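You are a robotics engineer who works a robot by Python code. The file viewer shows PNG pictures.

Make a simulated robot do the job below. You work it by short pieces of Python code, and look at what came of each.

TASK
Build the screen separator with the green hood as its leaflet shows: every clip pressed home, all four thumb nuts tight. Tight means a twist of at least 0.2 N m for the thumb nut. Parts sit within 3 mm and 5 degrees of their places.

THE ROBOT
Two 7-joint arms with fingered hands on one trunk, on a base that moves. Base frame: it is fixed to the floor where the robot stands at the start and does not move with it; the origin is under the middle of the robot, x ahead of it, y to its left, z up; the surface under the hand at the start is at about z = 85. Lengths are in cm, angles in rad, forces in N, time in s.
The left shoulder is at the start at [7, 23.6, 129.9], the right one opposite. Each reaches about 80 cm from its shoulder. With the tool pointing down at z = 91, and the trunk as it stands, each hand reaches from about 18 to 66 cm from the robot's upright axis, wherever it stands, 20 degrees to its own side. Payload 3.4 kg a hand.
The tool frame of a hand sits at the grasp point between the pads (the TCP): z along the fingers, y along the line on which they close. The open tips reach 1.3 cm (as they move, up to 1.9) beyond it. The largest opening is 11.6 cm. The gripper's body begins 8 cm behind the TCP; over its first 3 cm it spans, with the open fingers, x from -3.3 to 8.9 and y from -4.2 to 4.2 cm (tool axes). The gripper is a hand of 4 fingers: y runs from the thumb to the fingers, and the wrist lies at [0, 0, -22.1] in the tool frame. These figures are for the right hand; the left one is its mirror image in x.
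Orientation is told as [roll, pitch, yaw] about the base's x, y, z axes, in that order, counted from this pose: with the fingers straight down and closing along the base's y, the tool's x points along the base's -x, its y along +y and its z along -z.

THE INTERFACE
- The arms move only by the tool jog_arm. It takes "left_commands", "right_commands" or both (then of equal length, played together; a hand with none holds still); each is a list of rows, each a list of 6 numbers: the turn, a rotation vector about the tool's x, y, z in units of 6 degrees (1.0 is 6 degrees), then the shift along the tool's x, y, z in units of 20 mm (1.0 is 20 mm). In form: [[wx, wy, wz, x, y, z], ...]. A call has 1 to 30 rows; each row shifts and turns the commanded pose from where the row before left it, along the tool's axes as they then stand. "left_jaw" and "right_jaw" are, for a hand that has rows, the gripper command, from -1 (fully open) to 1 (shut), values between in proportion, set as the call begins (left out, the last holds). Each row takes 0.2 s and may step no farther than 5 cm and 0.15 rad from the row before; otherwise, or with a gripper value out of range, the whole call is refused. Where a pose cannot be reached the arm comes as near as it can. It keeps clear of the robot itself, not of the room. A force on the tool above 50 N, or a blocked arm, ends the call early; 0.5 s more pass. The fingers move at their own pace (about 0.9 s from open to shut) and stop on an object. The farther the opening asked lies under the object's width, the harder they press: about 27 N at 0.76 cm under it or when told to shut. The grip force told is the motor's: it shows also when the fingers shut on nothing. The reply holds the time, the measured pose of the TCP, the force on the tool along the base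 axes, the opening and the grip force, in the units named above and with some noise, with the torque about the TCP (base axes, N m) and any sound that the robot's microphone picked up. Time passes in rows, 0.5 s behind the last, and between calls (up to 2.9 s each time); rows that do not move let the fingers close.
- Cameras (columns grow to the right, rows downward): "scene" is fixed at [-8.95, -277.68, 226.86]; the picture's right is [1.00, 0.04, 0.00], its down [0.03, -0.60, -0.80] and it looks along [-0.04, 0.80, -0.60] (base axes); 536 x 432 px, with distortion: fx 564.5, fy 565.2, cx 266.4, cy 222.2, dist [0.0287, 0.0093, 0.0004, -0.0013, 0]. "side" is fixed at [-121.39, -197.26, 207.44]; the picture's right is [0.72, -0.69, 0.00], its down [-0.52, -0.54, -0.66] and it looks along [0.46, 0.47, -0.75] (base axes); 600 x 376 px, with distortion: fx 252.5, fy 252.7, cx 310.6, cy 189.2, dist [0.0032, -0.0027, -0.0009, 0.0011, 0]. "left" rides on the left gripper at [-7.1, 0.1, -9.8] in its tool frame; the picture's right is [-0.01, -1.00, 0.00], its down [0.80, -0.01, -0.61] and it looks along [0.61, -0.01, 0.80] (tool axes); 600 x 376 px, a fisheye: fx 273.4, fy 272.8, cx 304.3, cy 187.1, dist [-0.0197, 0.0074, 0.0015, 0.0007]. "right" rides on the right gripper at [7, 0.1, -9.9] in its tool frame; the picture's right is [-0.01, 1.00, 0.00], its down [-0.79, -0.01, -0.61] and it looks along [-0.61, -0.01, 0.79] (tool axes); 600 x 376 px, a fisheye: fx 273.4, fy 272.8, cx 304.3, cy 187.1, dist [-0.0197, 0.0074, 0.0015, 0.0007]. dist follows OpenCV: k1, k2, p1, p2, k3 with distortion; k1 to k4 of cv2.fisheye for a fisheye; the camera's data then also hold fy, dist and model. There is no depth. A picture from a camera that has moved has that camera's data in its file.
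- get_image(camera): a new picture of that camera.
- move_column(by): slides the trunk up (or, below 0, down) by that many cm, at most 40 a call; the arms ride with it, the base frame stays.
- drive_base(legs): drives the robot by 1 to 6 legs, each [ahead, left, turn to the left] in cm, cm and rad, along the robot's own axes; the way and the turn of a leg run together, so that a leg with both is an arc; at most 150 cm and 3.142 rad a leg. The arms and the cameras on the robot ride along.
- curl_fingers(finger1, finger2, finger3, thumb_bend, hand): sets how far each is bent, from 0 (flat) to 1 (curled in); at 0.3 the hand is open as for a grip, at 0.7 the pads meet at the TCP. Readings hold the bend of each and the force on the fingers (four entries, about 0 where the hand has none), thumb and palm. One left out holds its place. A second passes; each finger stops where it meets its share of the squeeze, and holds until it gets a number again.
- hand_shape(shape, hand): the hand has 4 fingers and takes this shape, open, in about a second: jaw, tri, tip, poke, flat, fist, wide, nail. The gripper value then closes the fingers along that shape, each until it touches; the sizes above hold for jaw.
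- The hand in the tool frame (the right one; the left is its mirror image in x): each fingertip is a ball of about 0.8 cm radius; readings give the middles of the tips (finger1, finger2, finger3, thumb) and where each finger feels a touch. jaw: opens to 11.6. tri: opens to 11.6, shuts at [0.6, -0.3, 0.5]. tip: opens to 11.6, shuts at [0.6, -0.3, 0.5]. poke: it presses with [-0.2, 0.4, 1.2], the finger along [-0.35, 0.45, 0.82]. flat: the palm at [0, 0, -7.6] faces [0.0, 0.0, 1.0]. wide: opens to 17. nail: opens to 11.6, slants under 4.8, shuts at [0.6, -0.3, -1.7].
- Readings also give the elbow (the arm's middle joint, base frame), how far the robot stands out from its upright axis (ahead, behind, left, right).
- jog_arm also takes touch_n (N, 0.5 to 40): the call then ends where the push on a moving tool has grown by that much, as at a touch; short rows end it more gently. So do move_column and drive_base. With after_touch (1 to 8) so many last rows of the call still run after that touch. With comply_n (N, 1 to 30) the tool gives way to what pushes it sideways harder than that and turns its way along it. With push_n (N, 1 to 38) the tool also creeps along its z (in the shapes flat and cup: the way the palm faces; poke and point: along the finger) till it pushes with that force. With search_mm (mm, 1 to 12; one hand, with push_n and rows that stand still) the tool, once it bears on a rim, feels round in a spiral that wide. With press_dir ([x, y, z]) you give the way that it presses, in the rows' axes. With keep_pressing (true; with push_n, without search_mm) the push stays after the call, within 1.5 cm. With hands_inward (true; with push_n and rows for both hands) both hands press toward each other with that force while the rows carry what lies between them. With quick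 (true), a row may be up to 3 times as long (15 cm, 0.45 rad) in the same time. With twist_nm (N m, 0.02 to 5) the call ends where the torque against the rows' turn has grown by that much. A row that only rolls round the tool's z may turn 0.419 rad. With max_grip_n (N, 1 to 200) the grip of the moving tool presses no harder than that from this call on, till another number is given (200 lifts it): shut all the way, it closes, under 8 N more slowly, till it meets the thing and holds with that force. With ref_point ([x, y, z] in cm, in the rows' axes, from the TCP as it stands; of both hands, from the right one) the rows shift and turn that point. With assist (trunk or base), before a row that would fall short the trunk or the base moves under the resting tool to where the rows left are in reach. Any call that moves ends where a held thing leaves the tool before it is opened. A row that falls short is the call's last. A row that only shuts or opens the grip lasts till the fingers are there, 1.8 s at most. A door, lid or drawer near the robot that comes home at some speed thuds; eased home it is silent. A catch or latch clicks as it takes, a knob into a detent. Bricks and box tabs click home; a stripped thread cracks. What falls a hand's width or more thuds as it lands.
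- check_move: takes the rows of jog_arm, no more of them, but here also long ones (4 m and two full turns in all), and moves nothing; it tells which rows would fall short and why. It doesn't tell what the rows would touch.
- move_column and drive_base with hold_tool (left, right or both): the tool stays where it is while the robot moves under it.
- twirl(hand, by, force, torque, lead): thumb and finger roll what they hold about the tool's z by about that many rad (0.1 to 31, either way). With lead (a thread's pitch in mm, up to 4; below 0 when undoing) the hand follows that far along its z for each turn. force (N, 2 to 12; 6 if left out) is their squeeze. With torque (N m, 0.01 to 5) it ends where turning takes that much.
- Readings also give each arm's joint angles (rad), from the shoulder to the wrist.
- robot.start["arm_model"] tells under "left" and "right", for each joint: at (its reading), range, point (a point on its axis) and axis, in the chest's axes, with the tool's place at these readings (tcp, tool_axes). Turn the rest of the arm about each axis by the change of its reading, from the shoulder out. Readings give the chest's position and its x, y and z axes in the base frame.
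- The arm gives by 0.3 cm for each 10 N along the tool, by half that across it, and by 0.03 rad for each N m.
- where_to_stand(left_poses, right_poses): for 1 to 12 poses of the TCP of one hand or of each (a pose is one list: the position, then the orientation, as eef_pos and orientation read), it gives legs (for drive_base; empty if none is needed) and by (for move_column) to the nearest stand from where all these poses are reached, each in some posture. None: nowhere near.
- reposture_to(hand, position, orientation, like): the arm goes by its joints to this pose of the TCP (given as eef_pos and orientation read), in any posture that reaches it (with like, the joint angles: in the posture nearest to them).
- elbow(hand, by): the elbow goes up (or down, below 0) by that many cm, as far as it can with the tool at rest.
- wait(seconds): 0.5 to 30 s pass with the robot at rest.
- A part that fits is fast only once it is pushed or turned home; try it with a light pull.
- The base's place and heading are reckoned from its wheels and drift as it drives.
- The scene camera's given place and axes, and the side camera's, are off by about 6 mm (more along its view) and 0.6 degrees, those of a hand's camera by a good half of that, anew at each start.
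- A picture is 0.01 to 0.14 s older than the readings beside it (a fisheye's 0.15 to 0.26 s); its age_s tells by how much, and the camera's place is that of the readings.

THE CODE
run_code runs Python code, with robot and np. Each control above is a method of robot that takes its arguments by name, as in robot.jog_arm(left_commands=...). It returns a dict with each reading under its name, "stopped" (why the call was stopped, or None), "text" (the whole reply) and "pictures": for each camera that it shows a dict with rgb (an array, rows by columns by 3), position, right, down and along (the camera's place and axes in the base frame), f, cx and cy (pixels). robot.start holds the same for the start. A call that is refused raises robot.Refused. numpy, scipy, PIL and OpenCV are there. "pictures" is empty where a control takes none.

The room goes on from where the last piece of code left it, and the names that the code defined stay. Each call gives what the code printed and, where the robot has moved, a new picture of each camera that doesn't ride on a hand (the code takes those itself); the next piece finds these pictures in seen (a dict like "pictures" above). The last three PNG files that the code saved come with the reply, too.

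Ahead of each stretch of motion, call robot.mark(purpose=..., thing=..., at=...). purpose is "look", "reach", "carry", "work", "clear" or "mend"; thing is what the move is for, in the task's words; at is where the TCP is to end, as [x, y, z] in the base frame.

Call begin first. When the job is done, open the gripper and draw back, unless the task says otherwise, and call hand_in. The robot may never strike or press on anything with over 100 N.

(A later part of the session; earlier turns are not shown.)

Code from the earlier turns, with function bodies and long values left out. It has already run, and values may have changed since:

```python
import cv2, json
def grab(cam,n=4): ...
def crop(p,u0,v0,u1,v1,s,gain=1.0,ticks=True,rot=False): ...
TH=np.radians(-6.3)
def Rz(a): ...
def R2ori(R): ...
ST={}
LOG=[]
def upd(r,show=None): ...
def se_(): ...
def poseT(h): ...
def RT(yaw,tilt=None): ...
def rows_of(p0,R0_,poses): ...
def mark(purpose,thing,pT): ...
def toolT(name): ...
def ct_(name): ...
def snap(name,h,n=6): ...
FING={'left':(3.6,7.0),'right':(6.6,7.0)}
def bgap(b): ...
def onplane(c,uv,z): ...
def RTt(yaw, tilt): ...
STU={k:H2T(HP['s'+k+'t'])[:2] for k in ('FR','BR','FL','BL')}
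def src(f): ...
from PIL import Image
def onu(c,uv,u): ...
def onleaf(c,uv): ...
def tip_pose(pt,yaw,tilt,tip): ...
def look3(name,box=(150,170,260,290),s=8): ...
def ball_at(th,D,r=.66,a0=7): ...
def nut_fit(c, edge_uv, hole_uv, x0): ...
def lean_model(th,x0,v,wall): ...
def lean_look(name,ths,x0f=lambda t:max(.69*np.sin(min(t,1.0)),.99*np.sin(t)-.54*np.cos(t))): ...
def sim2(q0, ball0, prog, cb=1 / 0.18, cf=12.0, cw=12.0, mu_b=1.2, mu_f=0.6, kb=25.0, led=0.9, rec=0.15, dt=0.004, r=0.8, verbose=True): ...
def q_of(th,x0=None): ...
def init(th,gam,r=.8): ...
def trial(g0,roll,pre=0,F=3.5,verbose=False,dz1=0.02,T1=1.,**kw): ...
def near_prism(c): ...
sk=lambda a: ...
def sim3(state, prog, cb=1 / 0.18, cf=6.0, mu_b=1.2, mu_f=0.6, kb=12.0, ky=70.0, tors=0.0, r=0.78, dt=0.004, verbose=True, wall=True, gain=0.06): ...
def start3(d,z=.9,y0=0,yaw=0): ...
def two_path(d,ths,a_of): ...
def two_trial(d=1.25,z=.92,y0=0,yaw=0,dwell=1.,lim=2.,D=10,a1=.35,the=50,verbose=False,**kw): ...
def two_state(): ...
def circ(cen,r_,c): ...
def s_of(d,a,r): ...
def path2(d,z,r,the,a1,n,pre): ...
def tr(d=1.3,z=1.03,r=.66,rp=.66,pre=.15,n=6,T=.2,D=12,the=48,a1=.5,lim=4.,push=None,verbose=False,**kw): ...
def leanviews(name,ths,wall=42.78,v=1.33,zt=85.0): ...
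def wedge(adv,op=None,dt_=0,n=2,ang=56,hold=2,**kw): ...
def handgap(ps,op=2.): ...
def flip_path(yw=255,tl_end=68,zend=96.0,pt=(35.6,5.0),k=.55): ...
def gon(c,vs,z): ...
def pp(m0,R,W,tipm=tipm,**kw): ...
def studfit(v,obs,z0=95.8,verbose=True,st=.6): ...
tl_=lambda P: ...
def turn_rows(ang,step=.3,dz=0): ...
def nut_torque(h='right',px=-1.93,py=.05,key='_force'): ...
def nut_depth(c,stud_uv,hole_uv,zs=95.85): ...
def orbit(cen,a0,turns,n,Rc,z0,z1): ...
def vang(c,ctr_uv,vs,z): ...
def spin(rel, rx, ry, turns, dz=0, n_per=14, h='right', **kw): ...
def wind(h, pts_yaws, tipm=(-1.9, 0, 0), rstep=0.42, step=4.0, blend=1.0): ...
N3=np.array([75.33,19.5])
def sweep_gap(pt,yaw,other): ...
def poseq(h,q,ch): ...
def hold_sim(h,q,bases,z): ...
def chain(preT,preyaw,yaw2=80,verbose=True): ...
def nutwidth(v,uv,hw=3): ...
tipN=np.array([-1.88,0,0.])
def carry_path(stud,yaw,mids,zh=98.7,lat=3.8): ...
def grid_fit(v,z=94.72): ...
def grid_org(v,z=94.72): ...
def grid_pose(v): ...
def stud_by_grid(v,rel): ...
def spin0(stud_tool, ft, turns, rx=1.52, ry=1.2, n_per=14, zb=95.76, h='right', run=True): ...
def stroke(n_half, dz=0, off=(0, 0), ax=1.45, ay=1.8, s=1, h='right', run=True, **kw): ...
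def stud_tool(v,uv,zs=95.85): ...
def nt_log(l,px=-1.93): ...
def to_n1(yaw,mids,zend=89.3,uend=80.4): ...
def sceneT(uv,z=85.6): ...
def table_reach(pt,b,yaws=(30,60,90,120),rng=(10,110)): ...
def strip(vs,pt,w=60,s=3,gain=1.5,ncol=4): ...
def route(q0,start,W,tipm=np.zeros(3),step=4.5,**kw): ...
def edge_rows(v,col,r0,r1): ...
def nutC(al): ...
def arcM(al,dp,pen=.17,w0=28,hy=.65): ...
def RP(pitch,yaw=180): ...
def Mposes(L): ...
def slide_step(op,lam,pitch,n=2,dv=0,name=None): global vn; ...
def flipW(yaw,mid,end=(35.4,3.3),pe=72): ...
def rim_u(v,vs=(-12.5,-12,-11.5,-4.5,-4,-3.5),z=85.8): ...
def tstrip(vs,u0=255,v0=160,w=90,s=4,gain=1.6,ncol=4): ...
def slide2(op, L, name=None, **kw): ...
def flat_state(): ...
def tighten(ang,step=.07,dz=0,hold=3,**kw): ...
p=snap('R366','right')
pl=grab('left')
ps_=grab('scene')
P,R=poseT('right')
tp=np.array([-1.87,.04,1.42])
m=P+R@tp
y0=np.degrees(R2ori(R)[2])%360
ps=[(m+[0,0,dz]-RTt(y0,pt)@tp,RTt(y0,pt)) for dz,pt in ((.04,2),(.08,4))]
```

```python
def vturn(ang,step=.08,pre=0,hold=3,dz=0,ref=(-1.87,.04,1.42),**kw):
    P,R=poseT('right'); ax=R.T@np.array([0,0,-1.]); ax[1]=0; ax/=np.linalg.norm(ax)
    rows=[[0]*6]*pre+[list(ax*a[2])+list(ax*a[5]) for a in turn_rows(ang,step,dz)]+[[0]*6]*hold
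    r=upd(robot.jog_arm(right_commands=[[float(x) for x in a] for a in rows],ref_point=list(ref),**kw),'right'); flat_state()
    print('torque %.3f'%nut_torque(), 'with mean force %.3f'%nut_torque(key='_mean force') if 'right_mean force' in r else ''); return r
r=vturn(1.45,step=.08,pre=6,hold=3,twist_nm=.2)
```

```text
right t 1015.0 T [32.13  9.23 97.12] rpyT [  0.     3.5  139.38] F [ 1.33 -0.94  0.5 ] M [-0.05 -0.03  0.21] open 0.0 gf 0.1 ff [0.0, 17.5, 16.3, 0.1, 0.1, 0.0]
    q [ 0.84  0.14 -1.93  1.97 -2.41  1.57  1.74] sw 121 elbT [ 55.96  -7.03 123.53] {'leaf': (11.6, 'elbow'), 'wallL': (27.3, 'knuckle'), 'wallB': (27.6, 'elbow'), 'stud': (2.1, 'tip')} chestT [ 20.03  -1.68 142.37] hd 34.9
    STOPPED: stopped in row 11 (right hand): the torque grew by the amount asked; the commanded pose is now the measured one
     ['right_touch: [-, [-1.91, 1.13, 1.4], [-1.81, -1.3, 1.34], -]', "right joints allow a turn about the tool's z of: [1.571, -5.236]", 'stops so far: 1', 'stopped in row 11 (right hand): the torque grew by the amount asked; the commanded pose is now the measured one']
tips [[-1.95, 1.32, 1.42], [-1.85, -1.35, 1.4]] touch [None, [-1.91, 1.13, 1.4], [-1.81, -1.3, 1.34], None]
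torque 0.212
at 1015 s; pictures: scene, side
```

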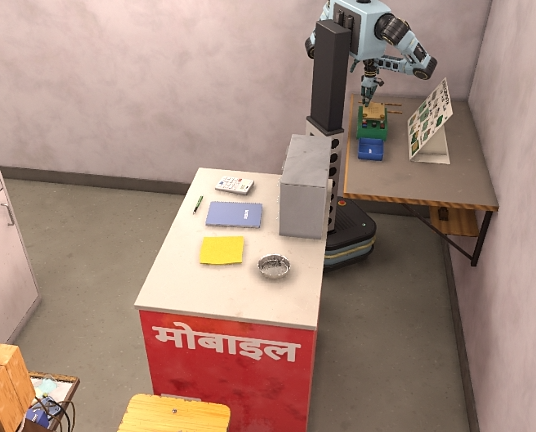

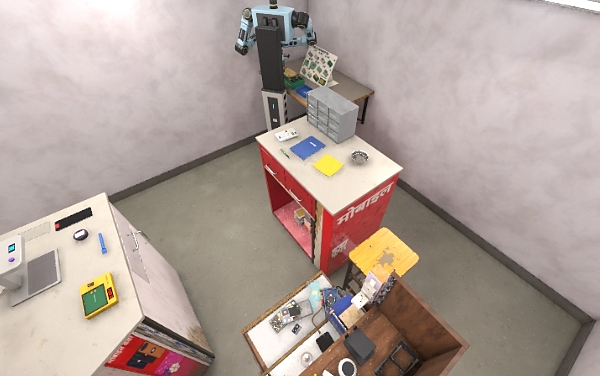

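```python
r=vturn(.18,step=.04,hold=3)
```

```text
right t 1017.4 T [32.25  8.87 97.14] rpyT [  0.17   3.72 128.49] F [ 4.95 -4.92 -1.1 ] M [-0.1  -0.07  0.04] open 0.0 gf 0.0 ff [0.1, 6.6, 5.8, 0.0, 0.1, 0.0]
    q [ 0.79  0.16 -1.89  1.97 -2.43  1.6   1.9 ] sw 124 elbT [ 55.53  -8.09 122.59] {'leaf': (11.4, 'elbow'), 'wallL': (28.2, 'knuckle'), 'wallB': (28.0, 'elbow'), 'stud': (2.2, 'tip')} chestT [ 20.05  -1.89 142.44] hd 34.9
     ['left_mean force: [0.37, 0.1, -0.12]', 'right_mean force: [4.41, -6.85, 0.19]', 'right_touch: [-, [-1.99, 1.14, 1.42], [-1.88, -1.05, 1.39], -]', "right joints allow a turn about the tool's z of: [1.396, -5.411]", 'stops so far: 1']
tips [[-1.96, 1.4, 1.44], [-1.91, -1.36, 1.39]] touch [None, [-1.99, 1.14, 1.42], [-1.88, -1.05, 1.39], None]
torque 0.052 with mean force 0.040
at 1017 s; pictures: scene, side
```

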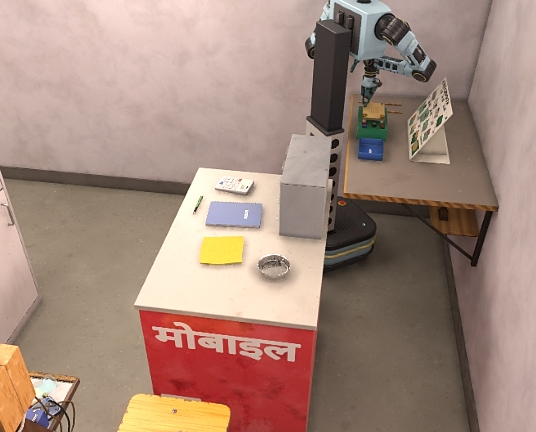

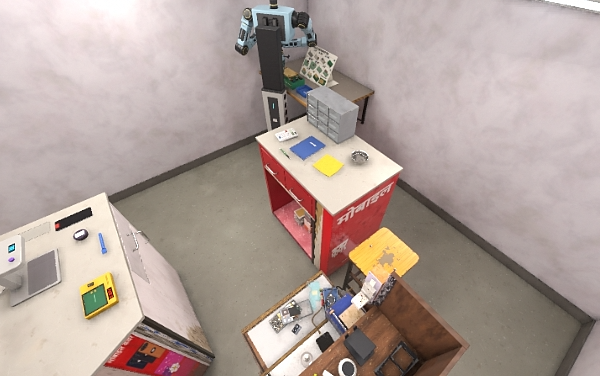

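```python
mark('mend','thumb nut',poseT('right')[0])
r=upd(robot.hand_shape(shape='jaw',hand='right'),'right'); FING['right']=(6.6,7.4); p=snap('R367','right')
Image.fromarray(crop(p,265,160,345,240,10,1.0)).save('a.png')
```

```text
right t 1018.4 T [31.99  8.94 97.17] rpyT [  0.06   3.5  128.67] F [0.57 1.08 0.4 ] M [-0.03  0.01  0.03] open 11.58 gf 0.1 ff [0.0, 0.0, 0.0, 0.0, 0.0, 0.0]
    q [ 0.79  0.16 -1.89  1.97 -2.43  1.59  1.9 ] sw 124 elbT [ 55.53  -8.09 122.59] {'leaf': (11.7, 'elbow'), 'wallL': (27.9, 'knuckle'), 'wallB': (28.2, 'elbow'), 'stud': (2.1, 'tip')} chestT [ 19.83  -1.64 142.54] hd 34.9
     ['stops so far: 1']
at 1018 s; pictures: scene, side, a.png
```

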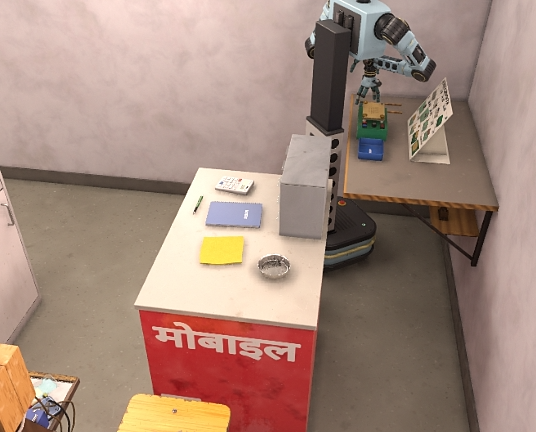

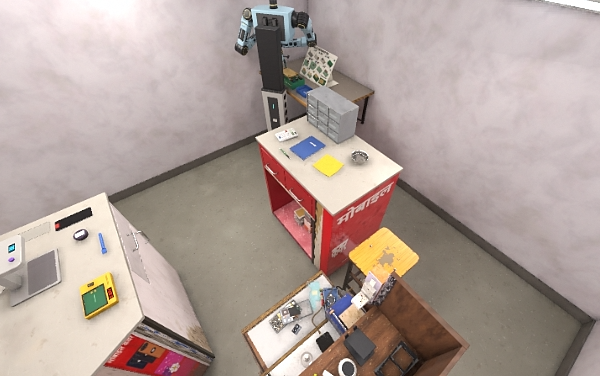

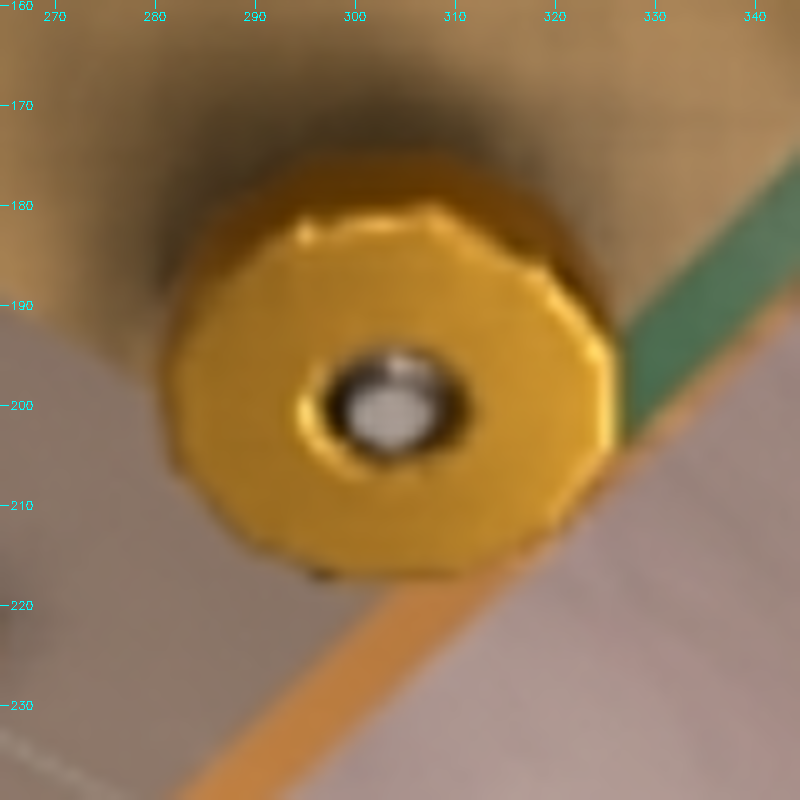

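```python
c=ct_('R367'); vang(c,(304,200),[(295,182.3),(308,180.3),(319,186.5),(326,195),(326,205),(320,212.5),(296,217),(282,206.5)],95.74); s=stud_tool('R367',(304,200),95.74); print(s,toolT('R367')[0])
P,R=poseT('right'); tp=np.array([-1.87,.04,1.42]); m=P+R@np.array([s[0],s[1],1.42]); m[2]=(P+R@tp)[2]+.02
R1=RTt(135,4); ps=[(m-R1@tp,R1)]
r=upd(robot.jog_arm(right_commands=rows_of(P,R,ps)),'right'); snap('R368','right')
mark('work','thumb nut',m-RTt(110,4)@tp)
r=upd(robot.hand_shape(shape='flat',hand='right'),'right'); flat_state(); FING['right']=(3.2,5.9)
r=upd(robot.jog_arm(right_commands=[[0]*6]*4),'right'); flat_state(); print(ST['right_fingertips'])
Image.fromarray(tstrip(['R260','R367','R368'],ncol=3,s=6,gain=1.)).save('a.png')
```

```text
[ 0. 29. 26. 24. 22. 24. 18. 28.] [1.18 1.23 1.13 1.17 1.21 1.21 1.23 1.24]
[-1.77  0.04  1.31] [32.    9.03 97.16]
right t 1019.0 T [32.12  9.15 97.14] rpyT [ -0.11   3.78 135.25] F [ 0.15 -0.38  0.6 ] M [ 0.03 -0.03 -0.01] open 11.57 gf 0.0 ff [0.0, 0.0, 0.0, 0.0, 0.0, 0.0]
    q [ 0.82  0.15 -1.92  1.98 -2.42  1.58  1.8 ] sw 123 elbT [ 55.64  -7.3  122.88] {'leaf': (11.8, 'elbow'), 'wallL': (26.5, 'knuckle'), 'wallB': (28.0, 'elbow'), 'stud': (2.0, 'tip')} chestT [ 19.83  -1.61 142.54] hd 34.9
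     ["right joints allow a turn about the tool's z of: [1.571, -5.236]", 'stops so far: 1']
right t 1020.0 T [32.13  9.14 97.14] rpyT [ -0.11   3.78 135.25] F [ 0.47 -0.55 -0.1 ] M [-0.    0.02  0.01] open 0.01 gf 0.1 ff [0.0, 2.9, 3.0, 0.0, 0.0, 0.1]
    q [ 0.82  0.15 -1.92  1.98 -2.42  1.58  1.8 ] sw 122 elbT [ 55.64  -7.3  122.88] {'leaf': (11.7, 'elbow'), 'wallL': (26.5, 'knuckle'), 'wallB': (27.9, 'elbow'), 'stud': (2.0, 'tip')} chestT [ 19.85  -1.61 142.54] hd 34.9
     ['right_touch: [-, [-2.11, 1.22, 1.43], [-1.86, -1.29, 1.38], -]', 'stops so far: 1']
tips [[-1.91, 1.87, 1.41], [-1.9, -1.93, 1.4]] touch [None, [-2.11, 1.22, 1.43], [-1.86, -1.29, 1.38], None]
right t 1021.4 T [32.13  9.04 97.23] rpyT [ -0.11   3.78 135.25] F [ 1.34 -1.85  0.  ] M [-0.02  0.01 -0.04] open 0.01 gf 0.1 ff [0.0, 8.8, 9.1, 0.1, 0.0, 0.1]
    q [ 0.82  0.15 -1.92  1.98 -2.42  1.59  1.8 ] sw 123 elbT [ 55.64  -7.3  122.88] {'leaf': (11.7, 'elbow'), 'wallL': (27.7, 'knuckle'), 'wallB': (27.9, 'elbow'), 'stud': (2.1, 'tip')} chestT [ 19.88  -1.64 142.54] hd 34.9
     ['left_mean force: [0.11, -0.05, 0.07]', 'right_mean force: [1.5, -0.34, 0.67]', 'right_touch: [-, [-1.99, 1.16, 1.4], [-1.94, -1.26, 1.46], -]', "right joints allow a turn about the tool's z of: [1.571, -5.236]", 'stops so far: 1']
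tips [[-1.88, 1.54, 1.39], [-1.92, -1.78, 1.33]] touch [None, [-1.99, 1.16, 1.4], [-1.94, -1.26, 1.46], None]
[[1.9, 3.29, 1.44], [-1.88, 1.54, 1.39], [-1.92, -1.78, 1.33], [1.85, 2.18, 0.1]]
at 1021 s; pictures: scene, side, a.png
```

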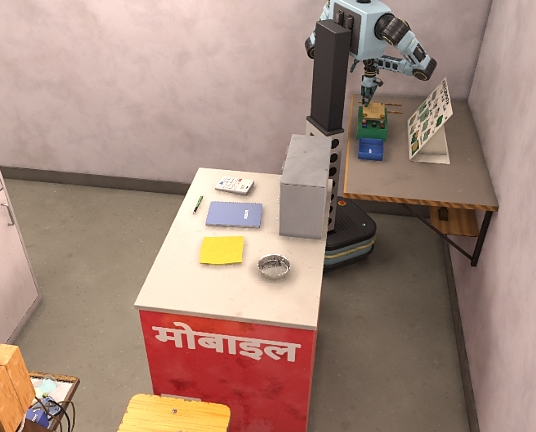

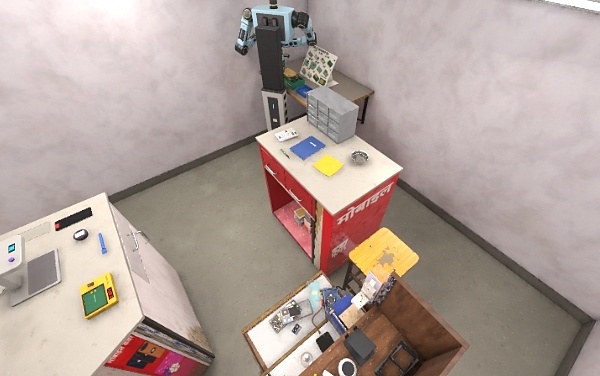

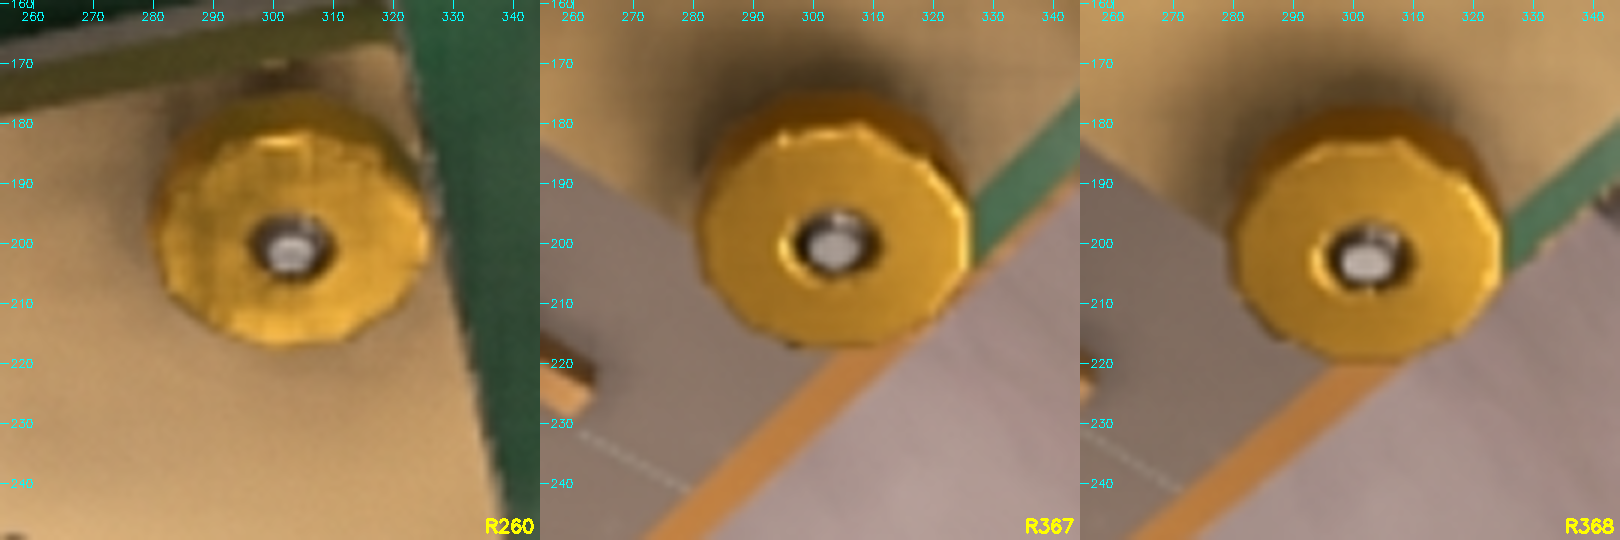

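```python
r=upd(robot.wait(seconds=3),'right')
r=vturn(.8,step=.04,hold=3,twist_nm=.27,ref=(-1.9,-.03,1.42))
```

```text
right t 1024.3 T [32.39  9.1  97.13] rpyT [ -0.23   4.01 134.97] F [ 5.41 -2.14  1.  ] M [-0.04 -0.05 -0.07] open 0.01 gf 0.0 ff [0.0, 19.0, 21.9, 0.0, 0.0, 0.0]
    q [ 0.82  0.15 -1.92  1.97 -2.42  1.59  1.81] sw 123 elbT [ 56.06  -7.49 123.07] {'leaf': (11.6, 'elbow'), 'wallL': (27.8, 'knuckle'), 'wallB': (27.7, 'elbow'), 'stud': (2.2, 'tip')} chestT [ 20.08  -1.81 142.57] hd 34.9
     ['left_mean force: [-0.14, 0.12, 0.1]', 'right_mean force: [3.91, -2.35, 0.72]', 'right_touch: [-, [-2.0, 1.16, 1.35], [-2.04, -1.11, 1.4], -]', 'stops so far: 1']
right t 1031.0 T [30.8   7.83 97.2 ] rpyT [ 0.06  4.7  89.88] F [  2.32 -18.55   0.3 ] M [-0.21 -0.06  0.06] open 0.01 gf 0.1 ff [0.0, 17.0, 5.8, 0.1, 0.0, 0.1]
    q [ 0.6   0.2  -1.76  1.97 -2.52  1.69  2.45] sw 137 elbT [ 52.89 -10.97 119.5 ] {'leaf': (12.1, 'elbow'), 'wallL': (29.4, 'wrist'), 'wallB': (30.7, 'elbow'), 'stud': (2.2, 'tip')} chestT [ 19.91  -2.27 142.4 ] hd 34.9
     ['left_mean force: [-0.03, 0.13, -0.18]', 'right_mean force: [-0.16, -18.47, -0.15]', 'right_touch: [-, [-2.02, 0.77, 1.31], [-2.04, -0.83, 1.26], -]', "right joints allow a turn about the tool's z of: [0.873, -6.109]", 'stops so far: 1']
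tips [[-1.87, 0.82, 1.27], [-1.9, -1.17, 1.28]] touch [None, [-2.02, 0.77, 1.31], [-2.04, -0.83, 1.26], None]
torque 0.096 with mean force 0.093
at 1031 s; pictures: scene, side
```

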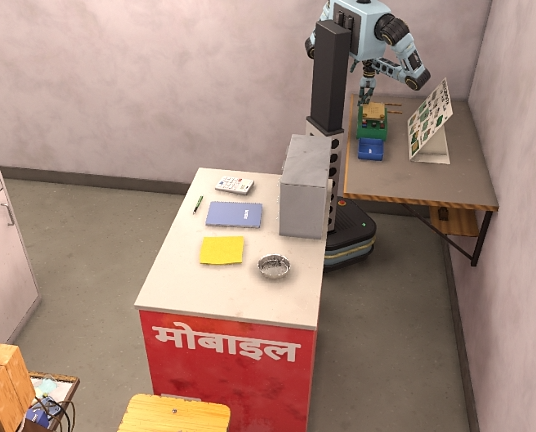

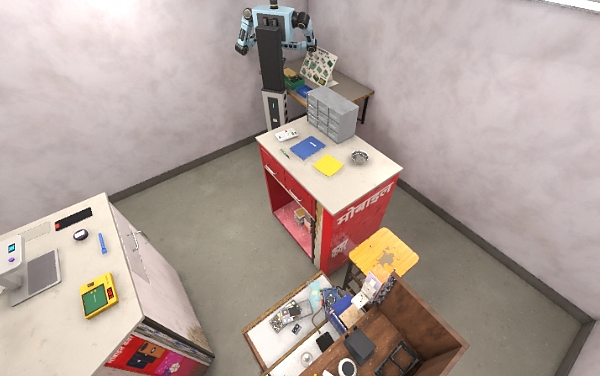

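```python
mark('mend','thumb nut',poseT('right')[0])
r=upd(robot.hand_shape(shape='jaw',hand='right'),'right'); FING['right']=(6.6,7.4); p=snap('R369','right')
Image.fromarray(crop(p,265,160,345,240,10,1.0)).save('a.png'); Image.fromarray(cv2.resize(p['rgb'],None,fx=2,fy=2)).save('b.png'); print(LOG[-2]['text'][-300:])
```

```text
right t 1031.8 T [30.81  8.68 97.17] rpyT [-0.34  3.84 89.36] F [ 0.37  0.25 -0.5 ] M [0.04 0.   0.  ] open 11.61 gf 0.0 ff [0.0, 0.0, 0.0, 0.0, 0.0, 0.0]
    q [ 0.6   0.2  -1.76  1.97 -2.54  1.69  2.46] sw 137 elbT [ 52.8 -10.8 119.4] {'leaf': (12.3, 'elbow'), 'wallL': (28.8, 'wrist'), 'wallB': (30.8, 'elbow'), 'stud': (2.0, 'tip')} chestT [ 19.81  -1.69 142.52] hd 34.9
     ['stops so far: 1']
ut the tool's z of: [0.873, -6.109]
trunk travel left (down, up): [-93.2, 0.8]
robot x, y, heading: [19.25, -3.5, 0.484]
stands out: [35.1, 26.3, 39.3, 32.8]
chest position: [19.58, -4.0, 142.4]
chest axes: [[0.8855, 0.4646, 0.0009], [-0.4646, 0.8855, 0.0028], [0.0005, -0.0029, 1.0]]
stops so far: 1
at 1032 s; pictures: scene, side, a.png, b.png
```

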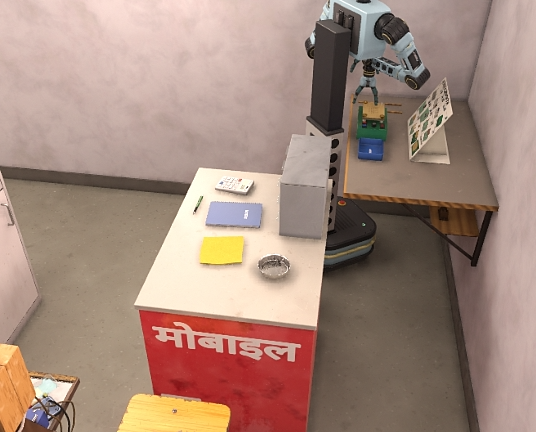

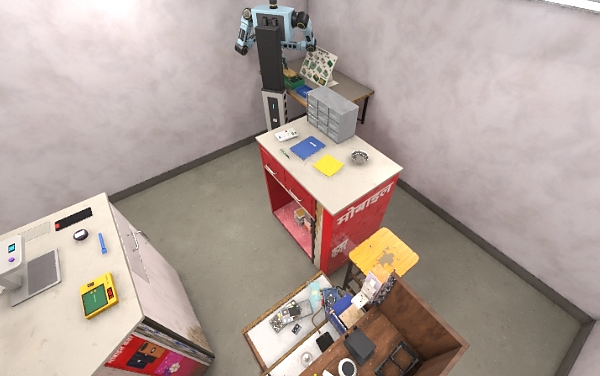

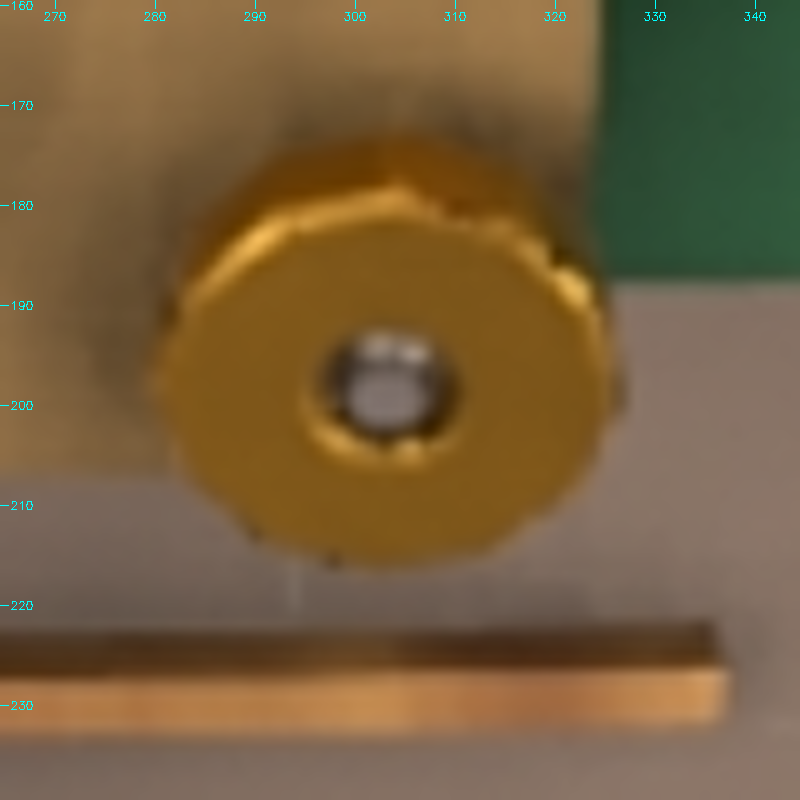

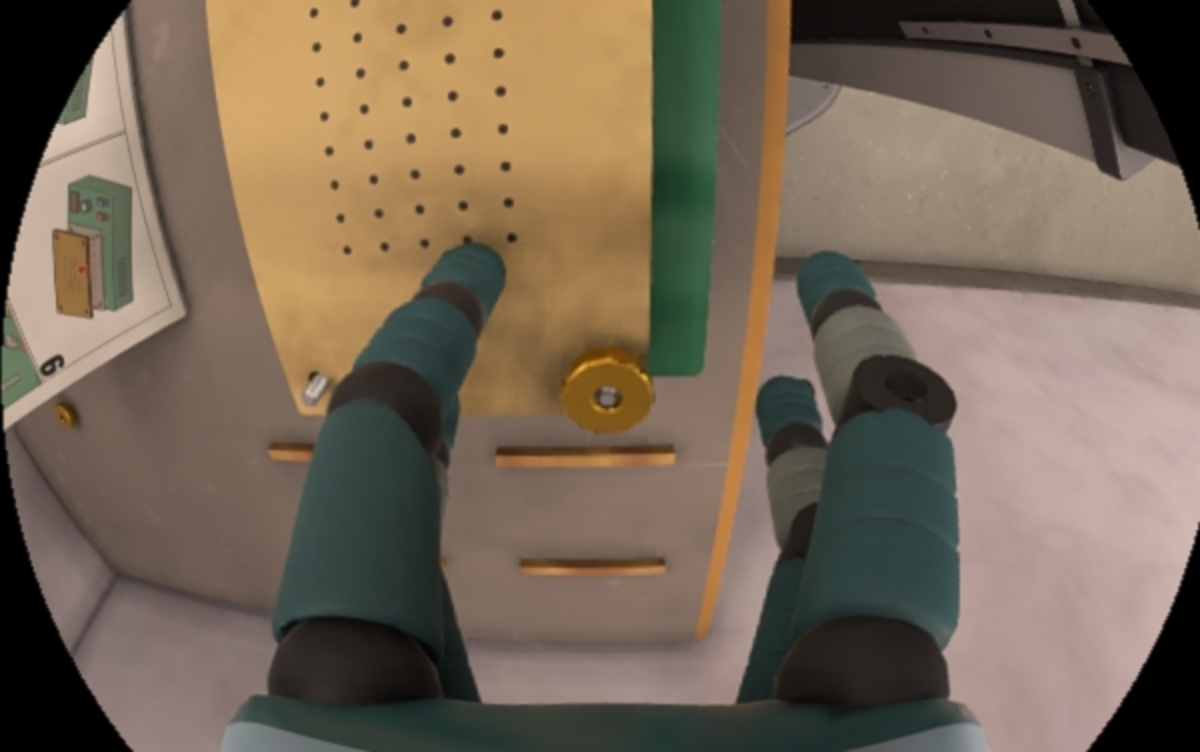

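```python
c=ct_('R369'); vang(c,(303.4,198.5),[(304.5,178.3),(292,181.5),(283,189.5),(316,181.8),(324,189.5),(326.5,199)],95.74); s=stud_tool('R369',(303.4,198.5),95.74); print(s,toolT('R369')[0],stud_tool('R368',(302.3,202.5),95.74),stud_tool('R260',(303,200.7),95.74))
P,R=poseT('right'); tp=np.array([-1.79,.03,1.42]); m=P+R@np.array([s[0],s[1],1.42]); m[2]=(P+R@tp)[2]
ps=[(m+[0,0,dz]-RTt(y,3.3)@tp,RTt(y,3.3)) for y,dz in ((100,.05),(120,.1),(134,0))]
r=upd(robot.jog_arm(right_commands=rows_of(P,R,ps)+[[0]*6],quick=True),'right'); snap('R370','right')
Image.fromarray(tstrip(['R260','R368','R370'],ncol=3,s=6,gain=1.)).save('a.png')
```

```text
[26. 27.  0. 27. 27. 27.] [1.23 1.18 1.17 1.2  1.18 1.2 ]
[-1.66  0.01  1.3 ] [30.84  8.64 97.14] [-1.9  -0.04  1.26] [-1.8  -0.01  1.29]
right t 1033.2 T [32.08  8.96 97.09] rpyT [  0.23   3.09 133.99] F [ 0.26 -0.47 -0.8 ] M [-0.02 -0.01  0.01] open 11.61 gf 0.0 ff [0.0, 0.0, 0.0, 0.0, 0.1, 0.0]
    q [ 0.8   0.17 -1.9   1.98 -2.43  1.58  1.81] sw 124 elbT [ 55.8   -7.98 122.8 ] {'leaf': (11.5, 'elbow'), 'wallL': (26.8, 'knuckle'), 'wallB': (27.9, 'elbow'), 'stud': (1.7, 'tip')} chestT [ 19.87  -1.72 142.45] hd 34.9
     ["right joints allow a turn about the tool's z of: [1.571, -5.236]", 'stops so far: 1']
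at 1033 s; pictures: scene, side, a.png
```

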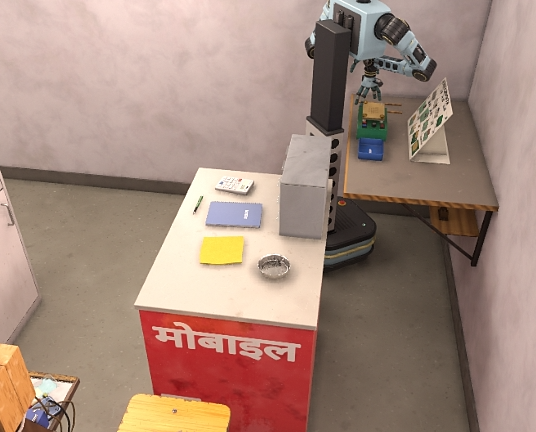

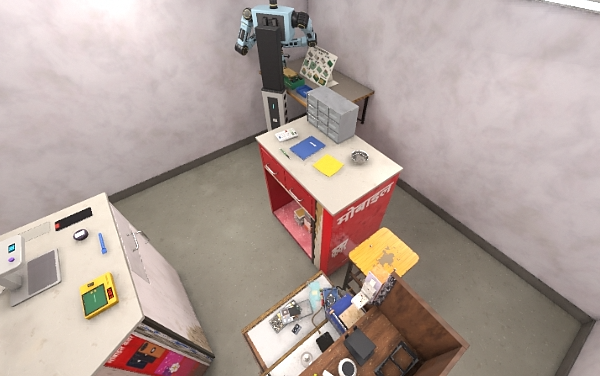

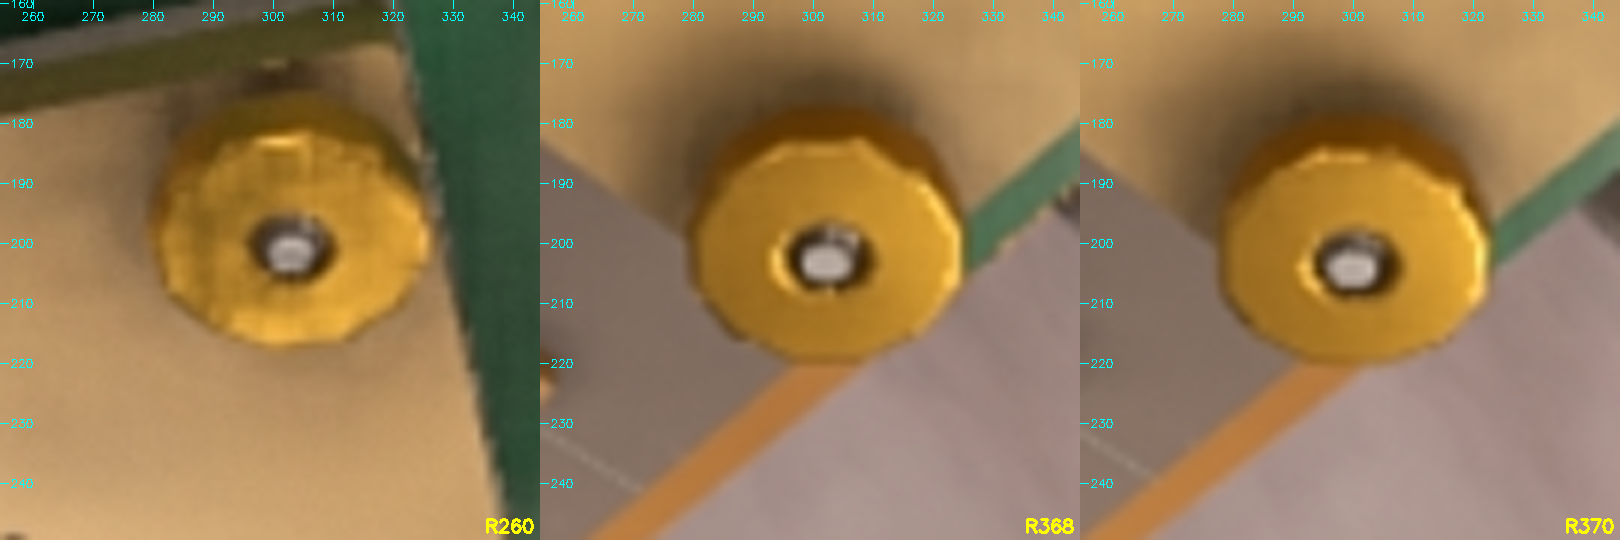

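```python
s=stud_tool('R370',(300.2,203.6),95.74); print(s)
r=upd(robot.jog_arm(right_commands=[[0,0,0,(s[0]+1.78)/2,(s[1]-.0)/2,-.02/2]]),'right'); snap('R371','right')
Image.fromarray(tstrip(['R260','R370','R371'],ncol=3,s=6,gain=1.)).save('a.png')
```

```text
[-1.96 -0.15  1.25]
right t 1034.0 T [32.09  9.23 97.26] rpyT [  0.23   3.04 133.77] F [0.07 0.21 0.1 ] M [ 0.01 -0.02  0.03] open 11.61 gf 0.1 ff [0.1, 0.0, 0.0, 0.0, 0.0, 0.0]
    q [ 0.81  0.16 -1.91  1.98 -2.42  1.57  1.82] sw 123 elbT [ 55.79  -7.51 122.84] {'leaf': (11.6, 'elbow'), 'wallL': (26.6, 'knuckle'), 'wallB': (27.9, 'elbow'), 'stud': (1.9, 'tip')} chestT [ 19.88  -1.69 142.47] hd 34.9
     ["right joints allow a turn about the tool's z of: [1.571, -5.236]", 'stops so far: 1']
at 1034 s; pictures: scene, side, a.png
```

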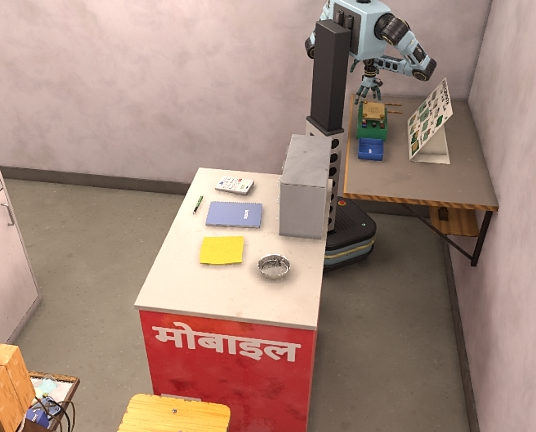

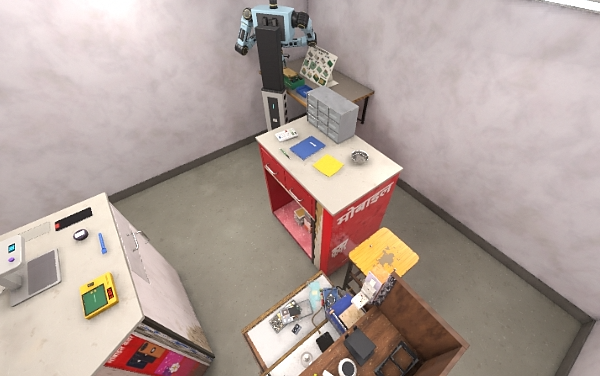

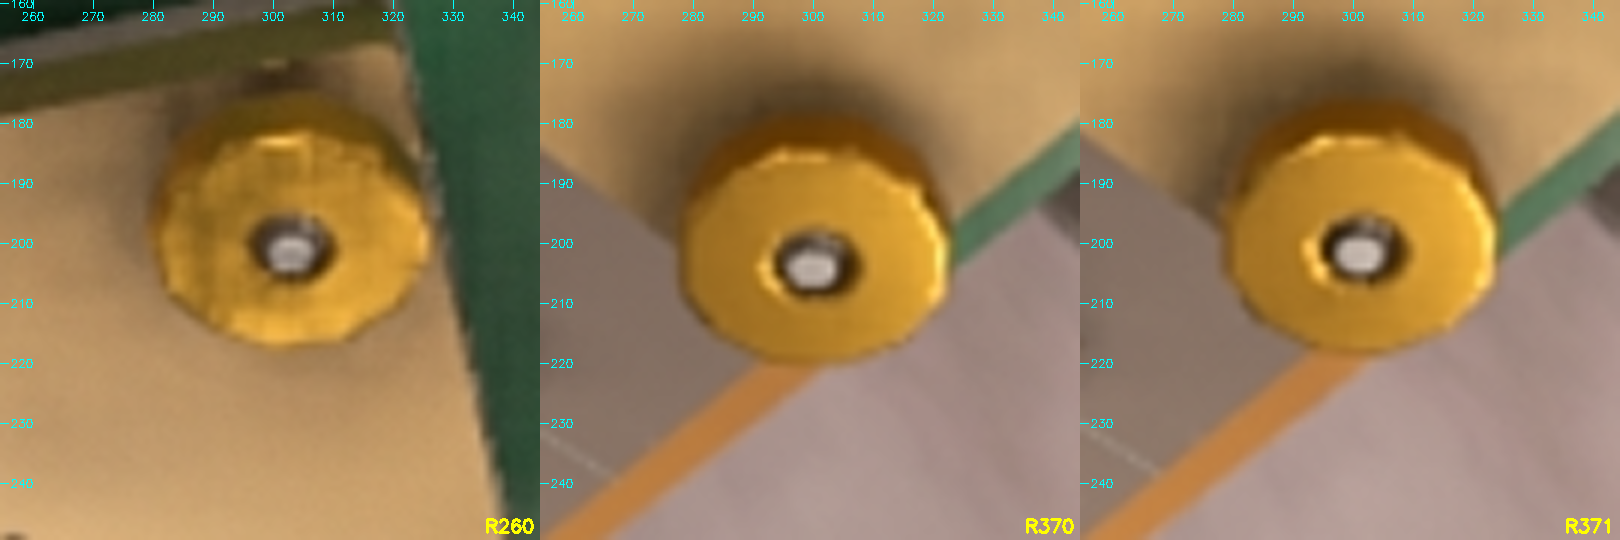

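```python
def toolF(key='_mean force'):
    P,R=poseT('right'); return R.T@(Rz(se_()[2]-TH)@np.array(ST['right'+key]))
mark('work','thumb nut',np.r_[STU['FL'],97.15]-RT(110)@tipN)
r=upd(robot.hand_shape(shape='flat',hand='right')); FING['right']=(3.2,5.9)
r=upd(robot.jog_arm(right_commands=[[0]*6]*5)); F=toolF(); print(ST['time'],F.round(1),ST['right_finger forces']); flat_state()
d=np.clip(-.04*F[0],-.12,.12) if abs(F[0])>.8 else 0
r=upd(robot.jog_arm(right_commands=[[0,0,0,d/2,0,0]]+[[0]*6]*5)); F=toolF(); print(ST['time'],d,F.round(1),ST['right_finger forces']); flat_state()
if min(ST['right_finger forces'][1:3])>12 and abs(F[0])<3:
    r=vturn(.7,step=.1,hold=0,twist_nm=.27,ref=(-1.85,-.03,1.42)); print(toolF('_force').round(1))
```

```text
1036.5 [ 0.  -0.1 -1.2] [0.0, 9.2, 9.9, 0.1, 0.1, 0.1]
tips [[-1.9, 1.63, 1.45], [-1.95, -1.81, 1.4]] touch [None, [-1.93, 1.18, 1.39], [-1.79, -1.42, 1.39], None]
1038.3 0 [ 1.2 -0.7 -0.7] [0.0, 16.4, 18.4, 0.0, 0.0, 0.1]
tips [[-1.84, 1.6, 1.4], [-1.93, -1.73, 1.37]] touch [None, [-2.07, 1.21, 1.35], [-1.93, -1.22, 1.38], None]
right t 1040.6 T [30.91  8.93 97.11] rpyT [ 0.23  3.38 96.87] F [0.93 0.62 0.3 ] M [0.03 0.02 0.26] open 0.0 gf 0.1 ff [0.1, 23.3, 25.0, 0.0, 0.0, 0.0]
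    q [ 0.64  0.2  -1.78  1.97 -2.52  1.66  2.35] sw 135 elbT [ 53.24 -10.1  120.56] {'leaf': (11.9, 'elbow'), 'wallL': (28.7, 'wrist'), 'wallB': (30.1, 'elbow'), 'stud': (2.1, 'tip')} chestT [ 19.96  -1.65 142.5 ] hd 34.9
    STOPPED: stopped in row 8 (right hand): the torque grew by the amount asked; the commanded pose is now the measured one
     ['right_touch: [-, [-1.91, 1.17, 1.44], [-1.79, -1.2, 1.4], -]', "right joints allow a turn about the tool's z of: [0.873, -5.934]", 'stops so far: 1', 'stopped in row 8 (right hand): the torque grew by the amount asked; the commanded pose is now the measured one']
tips [[-1.84, 1.6, 1.4], [-1.9, -1.7, 1.38]] touch [None, [-1.91, 1.17, 1.44], [-1.79, -1.2, 1.4], None]
torque 0.279 
[-0.5 -1.  -0.3]
at 1041 s; pictures: scene, side
```

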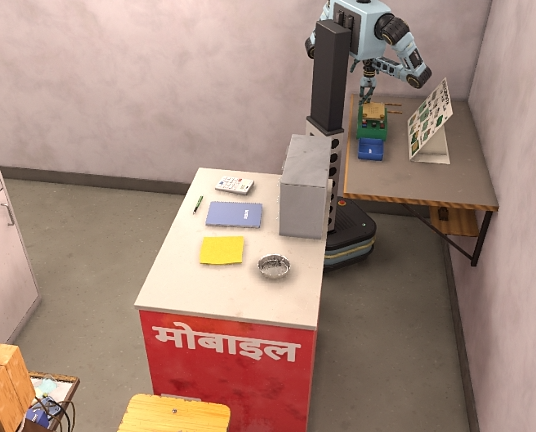

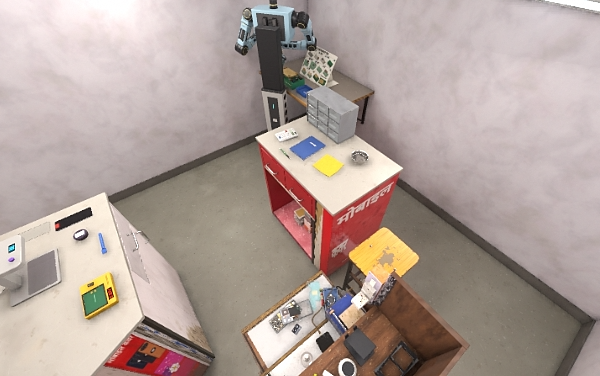

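```python
mark('clear','thumb nut',poseT('right')[0])
r=upd(robot.hand_shape(shape='jaw',hand='right'),'right'); FING['right']=(6.6,7.4); p=snap('R372','right')
Image.fromarray(crop(p,265,160,345,240,10,1.0)).save('a.png')
print(onplane(ct_('R369'),(33,207),85.9))
for b in [(20.0,-1.8,34.9),(18.1,4,45),(20.2,10,35),(19.5,6,38)]:
    print(b,'bgap %.1f'%bgap(b)); table_reach(N3,b,yaws=(150,180,210,240))
```

```text
right t 1041.5 T [30.81  8.76 96.96] rpyT [ 0.34  3.32 96.18] F [-0.57 -0.27 -0.3 ] M [ 0.01  0.04 -0.01] open 11.61 gf 0.0 ff [0.0, 0.1, 0.0, 0.0, 0.0, 0.0]
    q [ 0.64  0.2  -1.78  1.97 -2.52  1.66  2.36] sw 135 elbT [ 53.33 -10.25 120.56] {'leaf': (11.8, 'elbow'), 'wallL': (28.7, 'wrist'), 'wallB': (30.1, 'elbow'), 'stud': (2.0, 'tip')} chestT [ 19.97  -1.69 142.42] hd 34.9
     ['stops so far: 1']
[74.37 19.06 85.9 ]
(20.0, -1.8, 34.9) bgap 8.1
   150 None [] 
   180 None [] 
   210 None [] 
   240 None [] 
(18.1, 4, 45) bgap 13.0
   150 (2.5, 'cam') [(40, 1.7), (50, 1.5), (60, 1.2), (70, 0.9), (80, 0.6), (90, 0.2), (100, -0.1), (110, -0.5)] [ 0.97  0.47 -1.65  0.63 -1.62  0.93 -0.06]
   180 (1.1, 'cam') [(40, 1.8), (50, 1.6), (60, 1.4), (70, 1.1), (80, 0.8), (90, 0.6), (100, 0.3), (110, 0.1)] [ 0.97  0.4  -1.66  0.52  1.57 -0.93  2.5 ]
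   210 (2.5, 'cam') [(40, 2.0), (50, 1.8), (60, 1.6), (70, 1.4), (80, 1.1), (90, 0.9), (100, 0.7), (110, 0.4)] [ 0.98  0.35 -1.67  0.44  1.6  -0.94  1.95]
   240 (5.7, 'knuckle') [(40, 2.2), (50, 2.0), (60, 1.8), (70, 1.6), (80, 1.3), (90, 1.0), (100, 0.8), (110, 0.6)] [ 0.98  0.34 -1.68  0.47  1.59 -0.93  1.46]
(20.2, 10, 35) bgap 18.4
   150 (2.5, 'cam') [(40, 2.2), (50, 1.9), (60, 1.5), (70, 1.1), (80, 0.7), (90, 0.3), (100, -0.1), (110, -0.6)] [ 1.    0.43 -1.73  0.76 -1.67  0.92 -0.03]
   180 (1.1, 'cam') [(40, 2.4), (50, 2.1), (60, 1.8), (70, 1.4), (80, 1.0), (90, 0.6), (100, 0.3), (110, -0.1)] [ 1.    0.38 -1.74  0.68  1.51 -0.92  2.55]
   210 (2.5, 'cam') [(40, 2.6), (50, 2.3), (60, 2.0), (70, 1.7), (80, 1.3), (90, 0.9), (100, 0.4), (110, 0.0)] [ 1.    0.34 -1.75  0.64  1.52 -0.93  2.02]
   240 (5.7, 'knuckle') [(40, 2.8), (50, 2.5), (60, 2.1), (70, 1.8), (80, 1.4), (90, 0.9), (100, 0.5), (110, 0.1)] [ 1.01  0.33 -1.76  0.66  1.51 -0.92  1.53]
(19.5, 6, 38) bgap 14.7
   150 (2.5, 'cam') [(40, 1.4), (50, 1.2), (60, 1.0), (70, 0.7), (80, 0.4), (90, 0.1), (100, -0.2), (110, -0.5)] [ 1.    0.33 -1.73  0.56 -1.59  0.93 -0.1 ]
   180 (1.1, 'cam') [(40, 1.4), (50, 1.3), (60, 1.1), (70, 0.9), (80, 0.8), (90, 0.6), (100, 0.4), (110, 0.2)] [ 0.99  0.24 -1.73  0.41  1.61 -0.94  2.44]
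   210 (2.5, 'cam') [(40, 1.5), (50, 1.4), (60, 1.4), (70, 1.3), (80, 1.2), (90, 1.1), (100, 1.0), (110, 1.0)] [ 0.99  0.15 -1.74  0.27  1.66 -0.94  1.85]
   240 (5.7, 'knuckle') [(40, 1.9), (50, 1.8), (60, 1.7), (70, 1.5), (80, 1.4), (90, 1.2), (100, 1.1), (110, 1.0)] [ 0.99  0.16 -1.75  0.33  1.63 -0.94  1.39]
at 1041 s; pictures: scene, side, a.png
```

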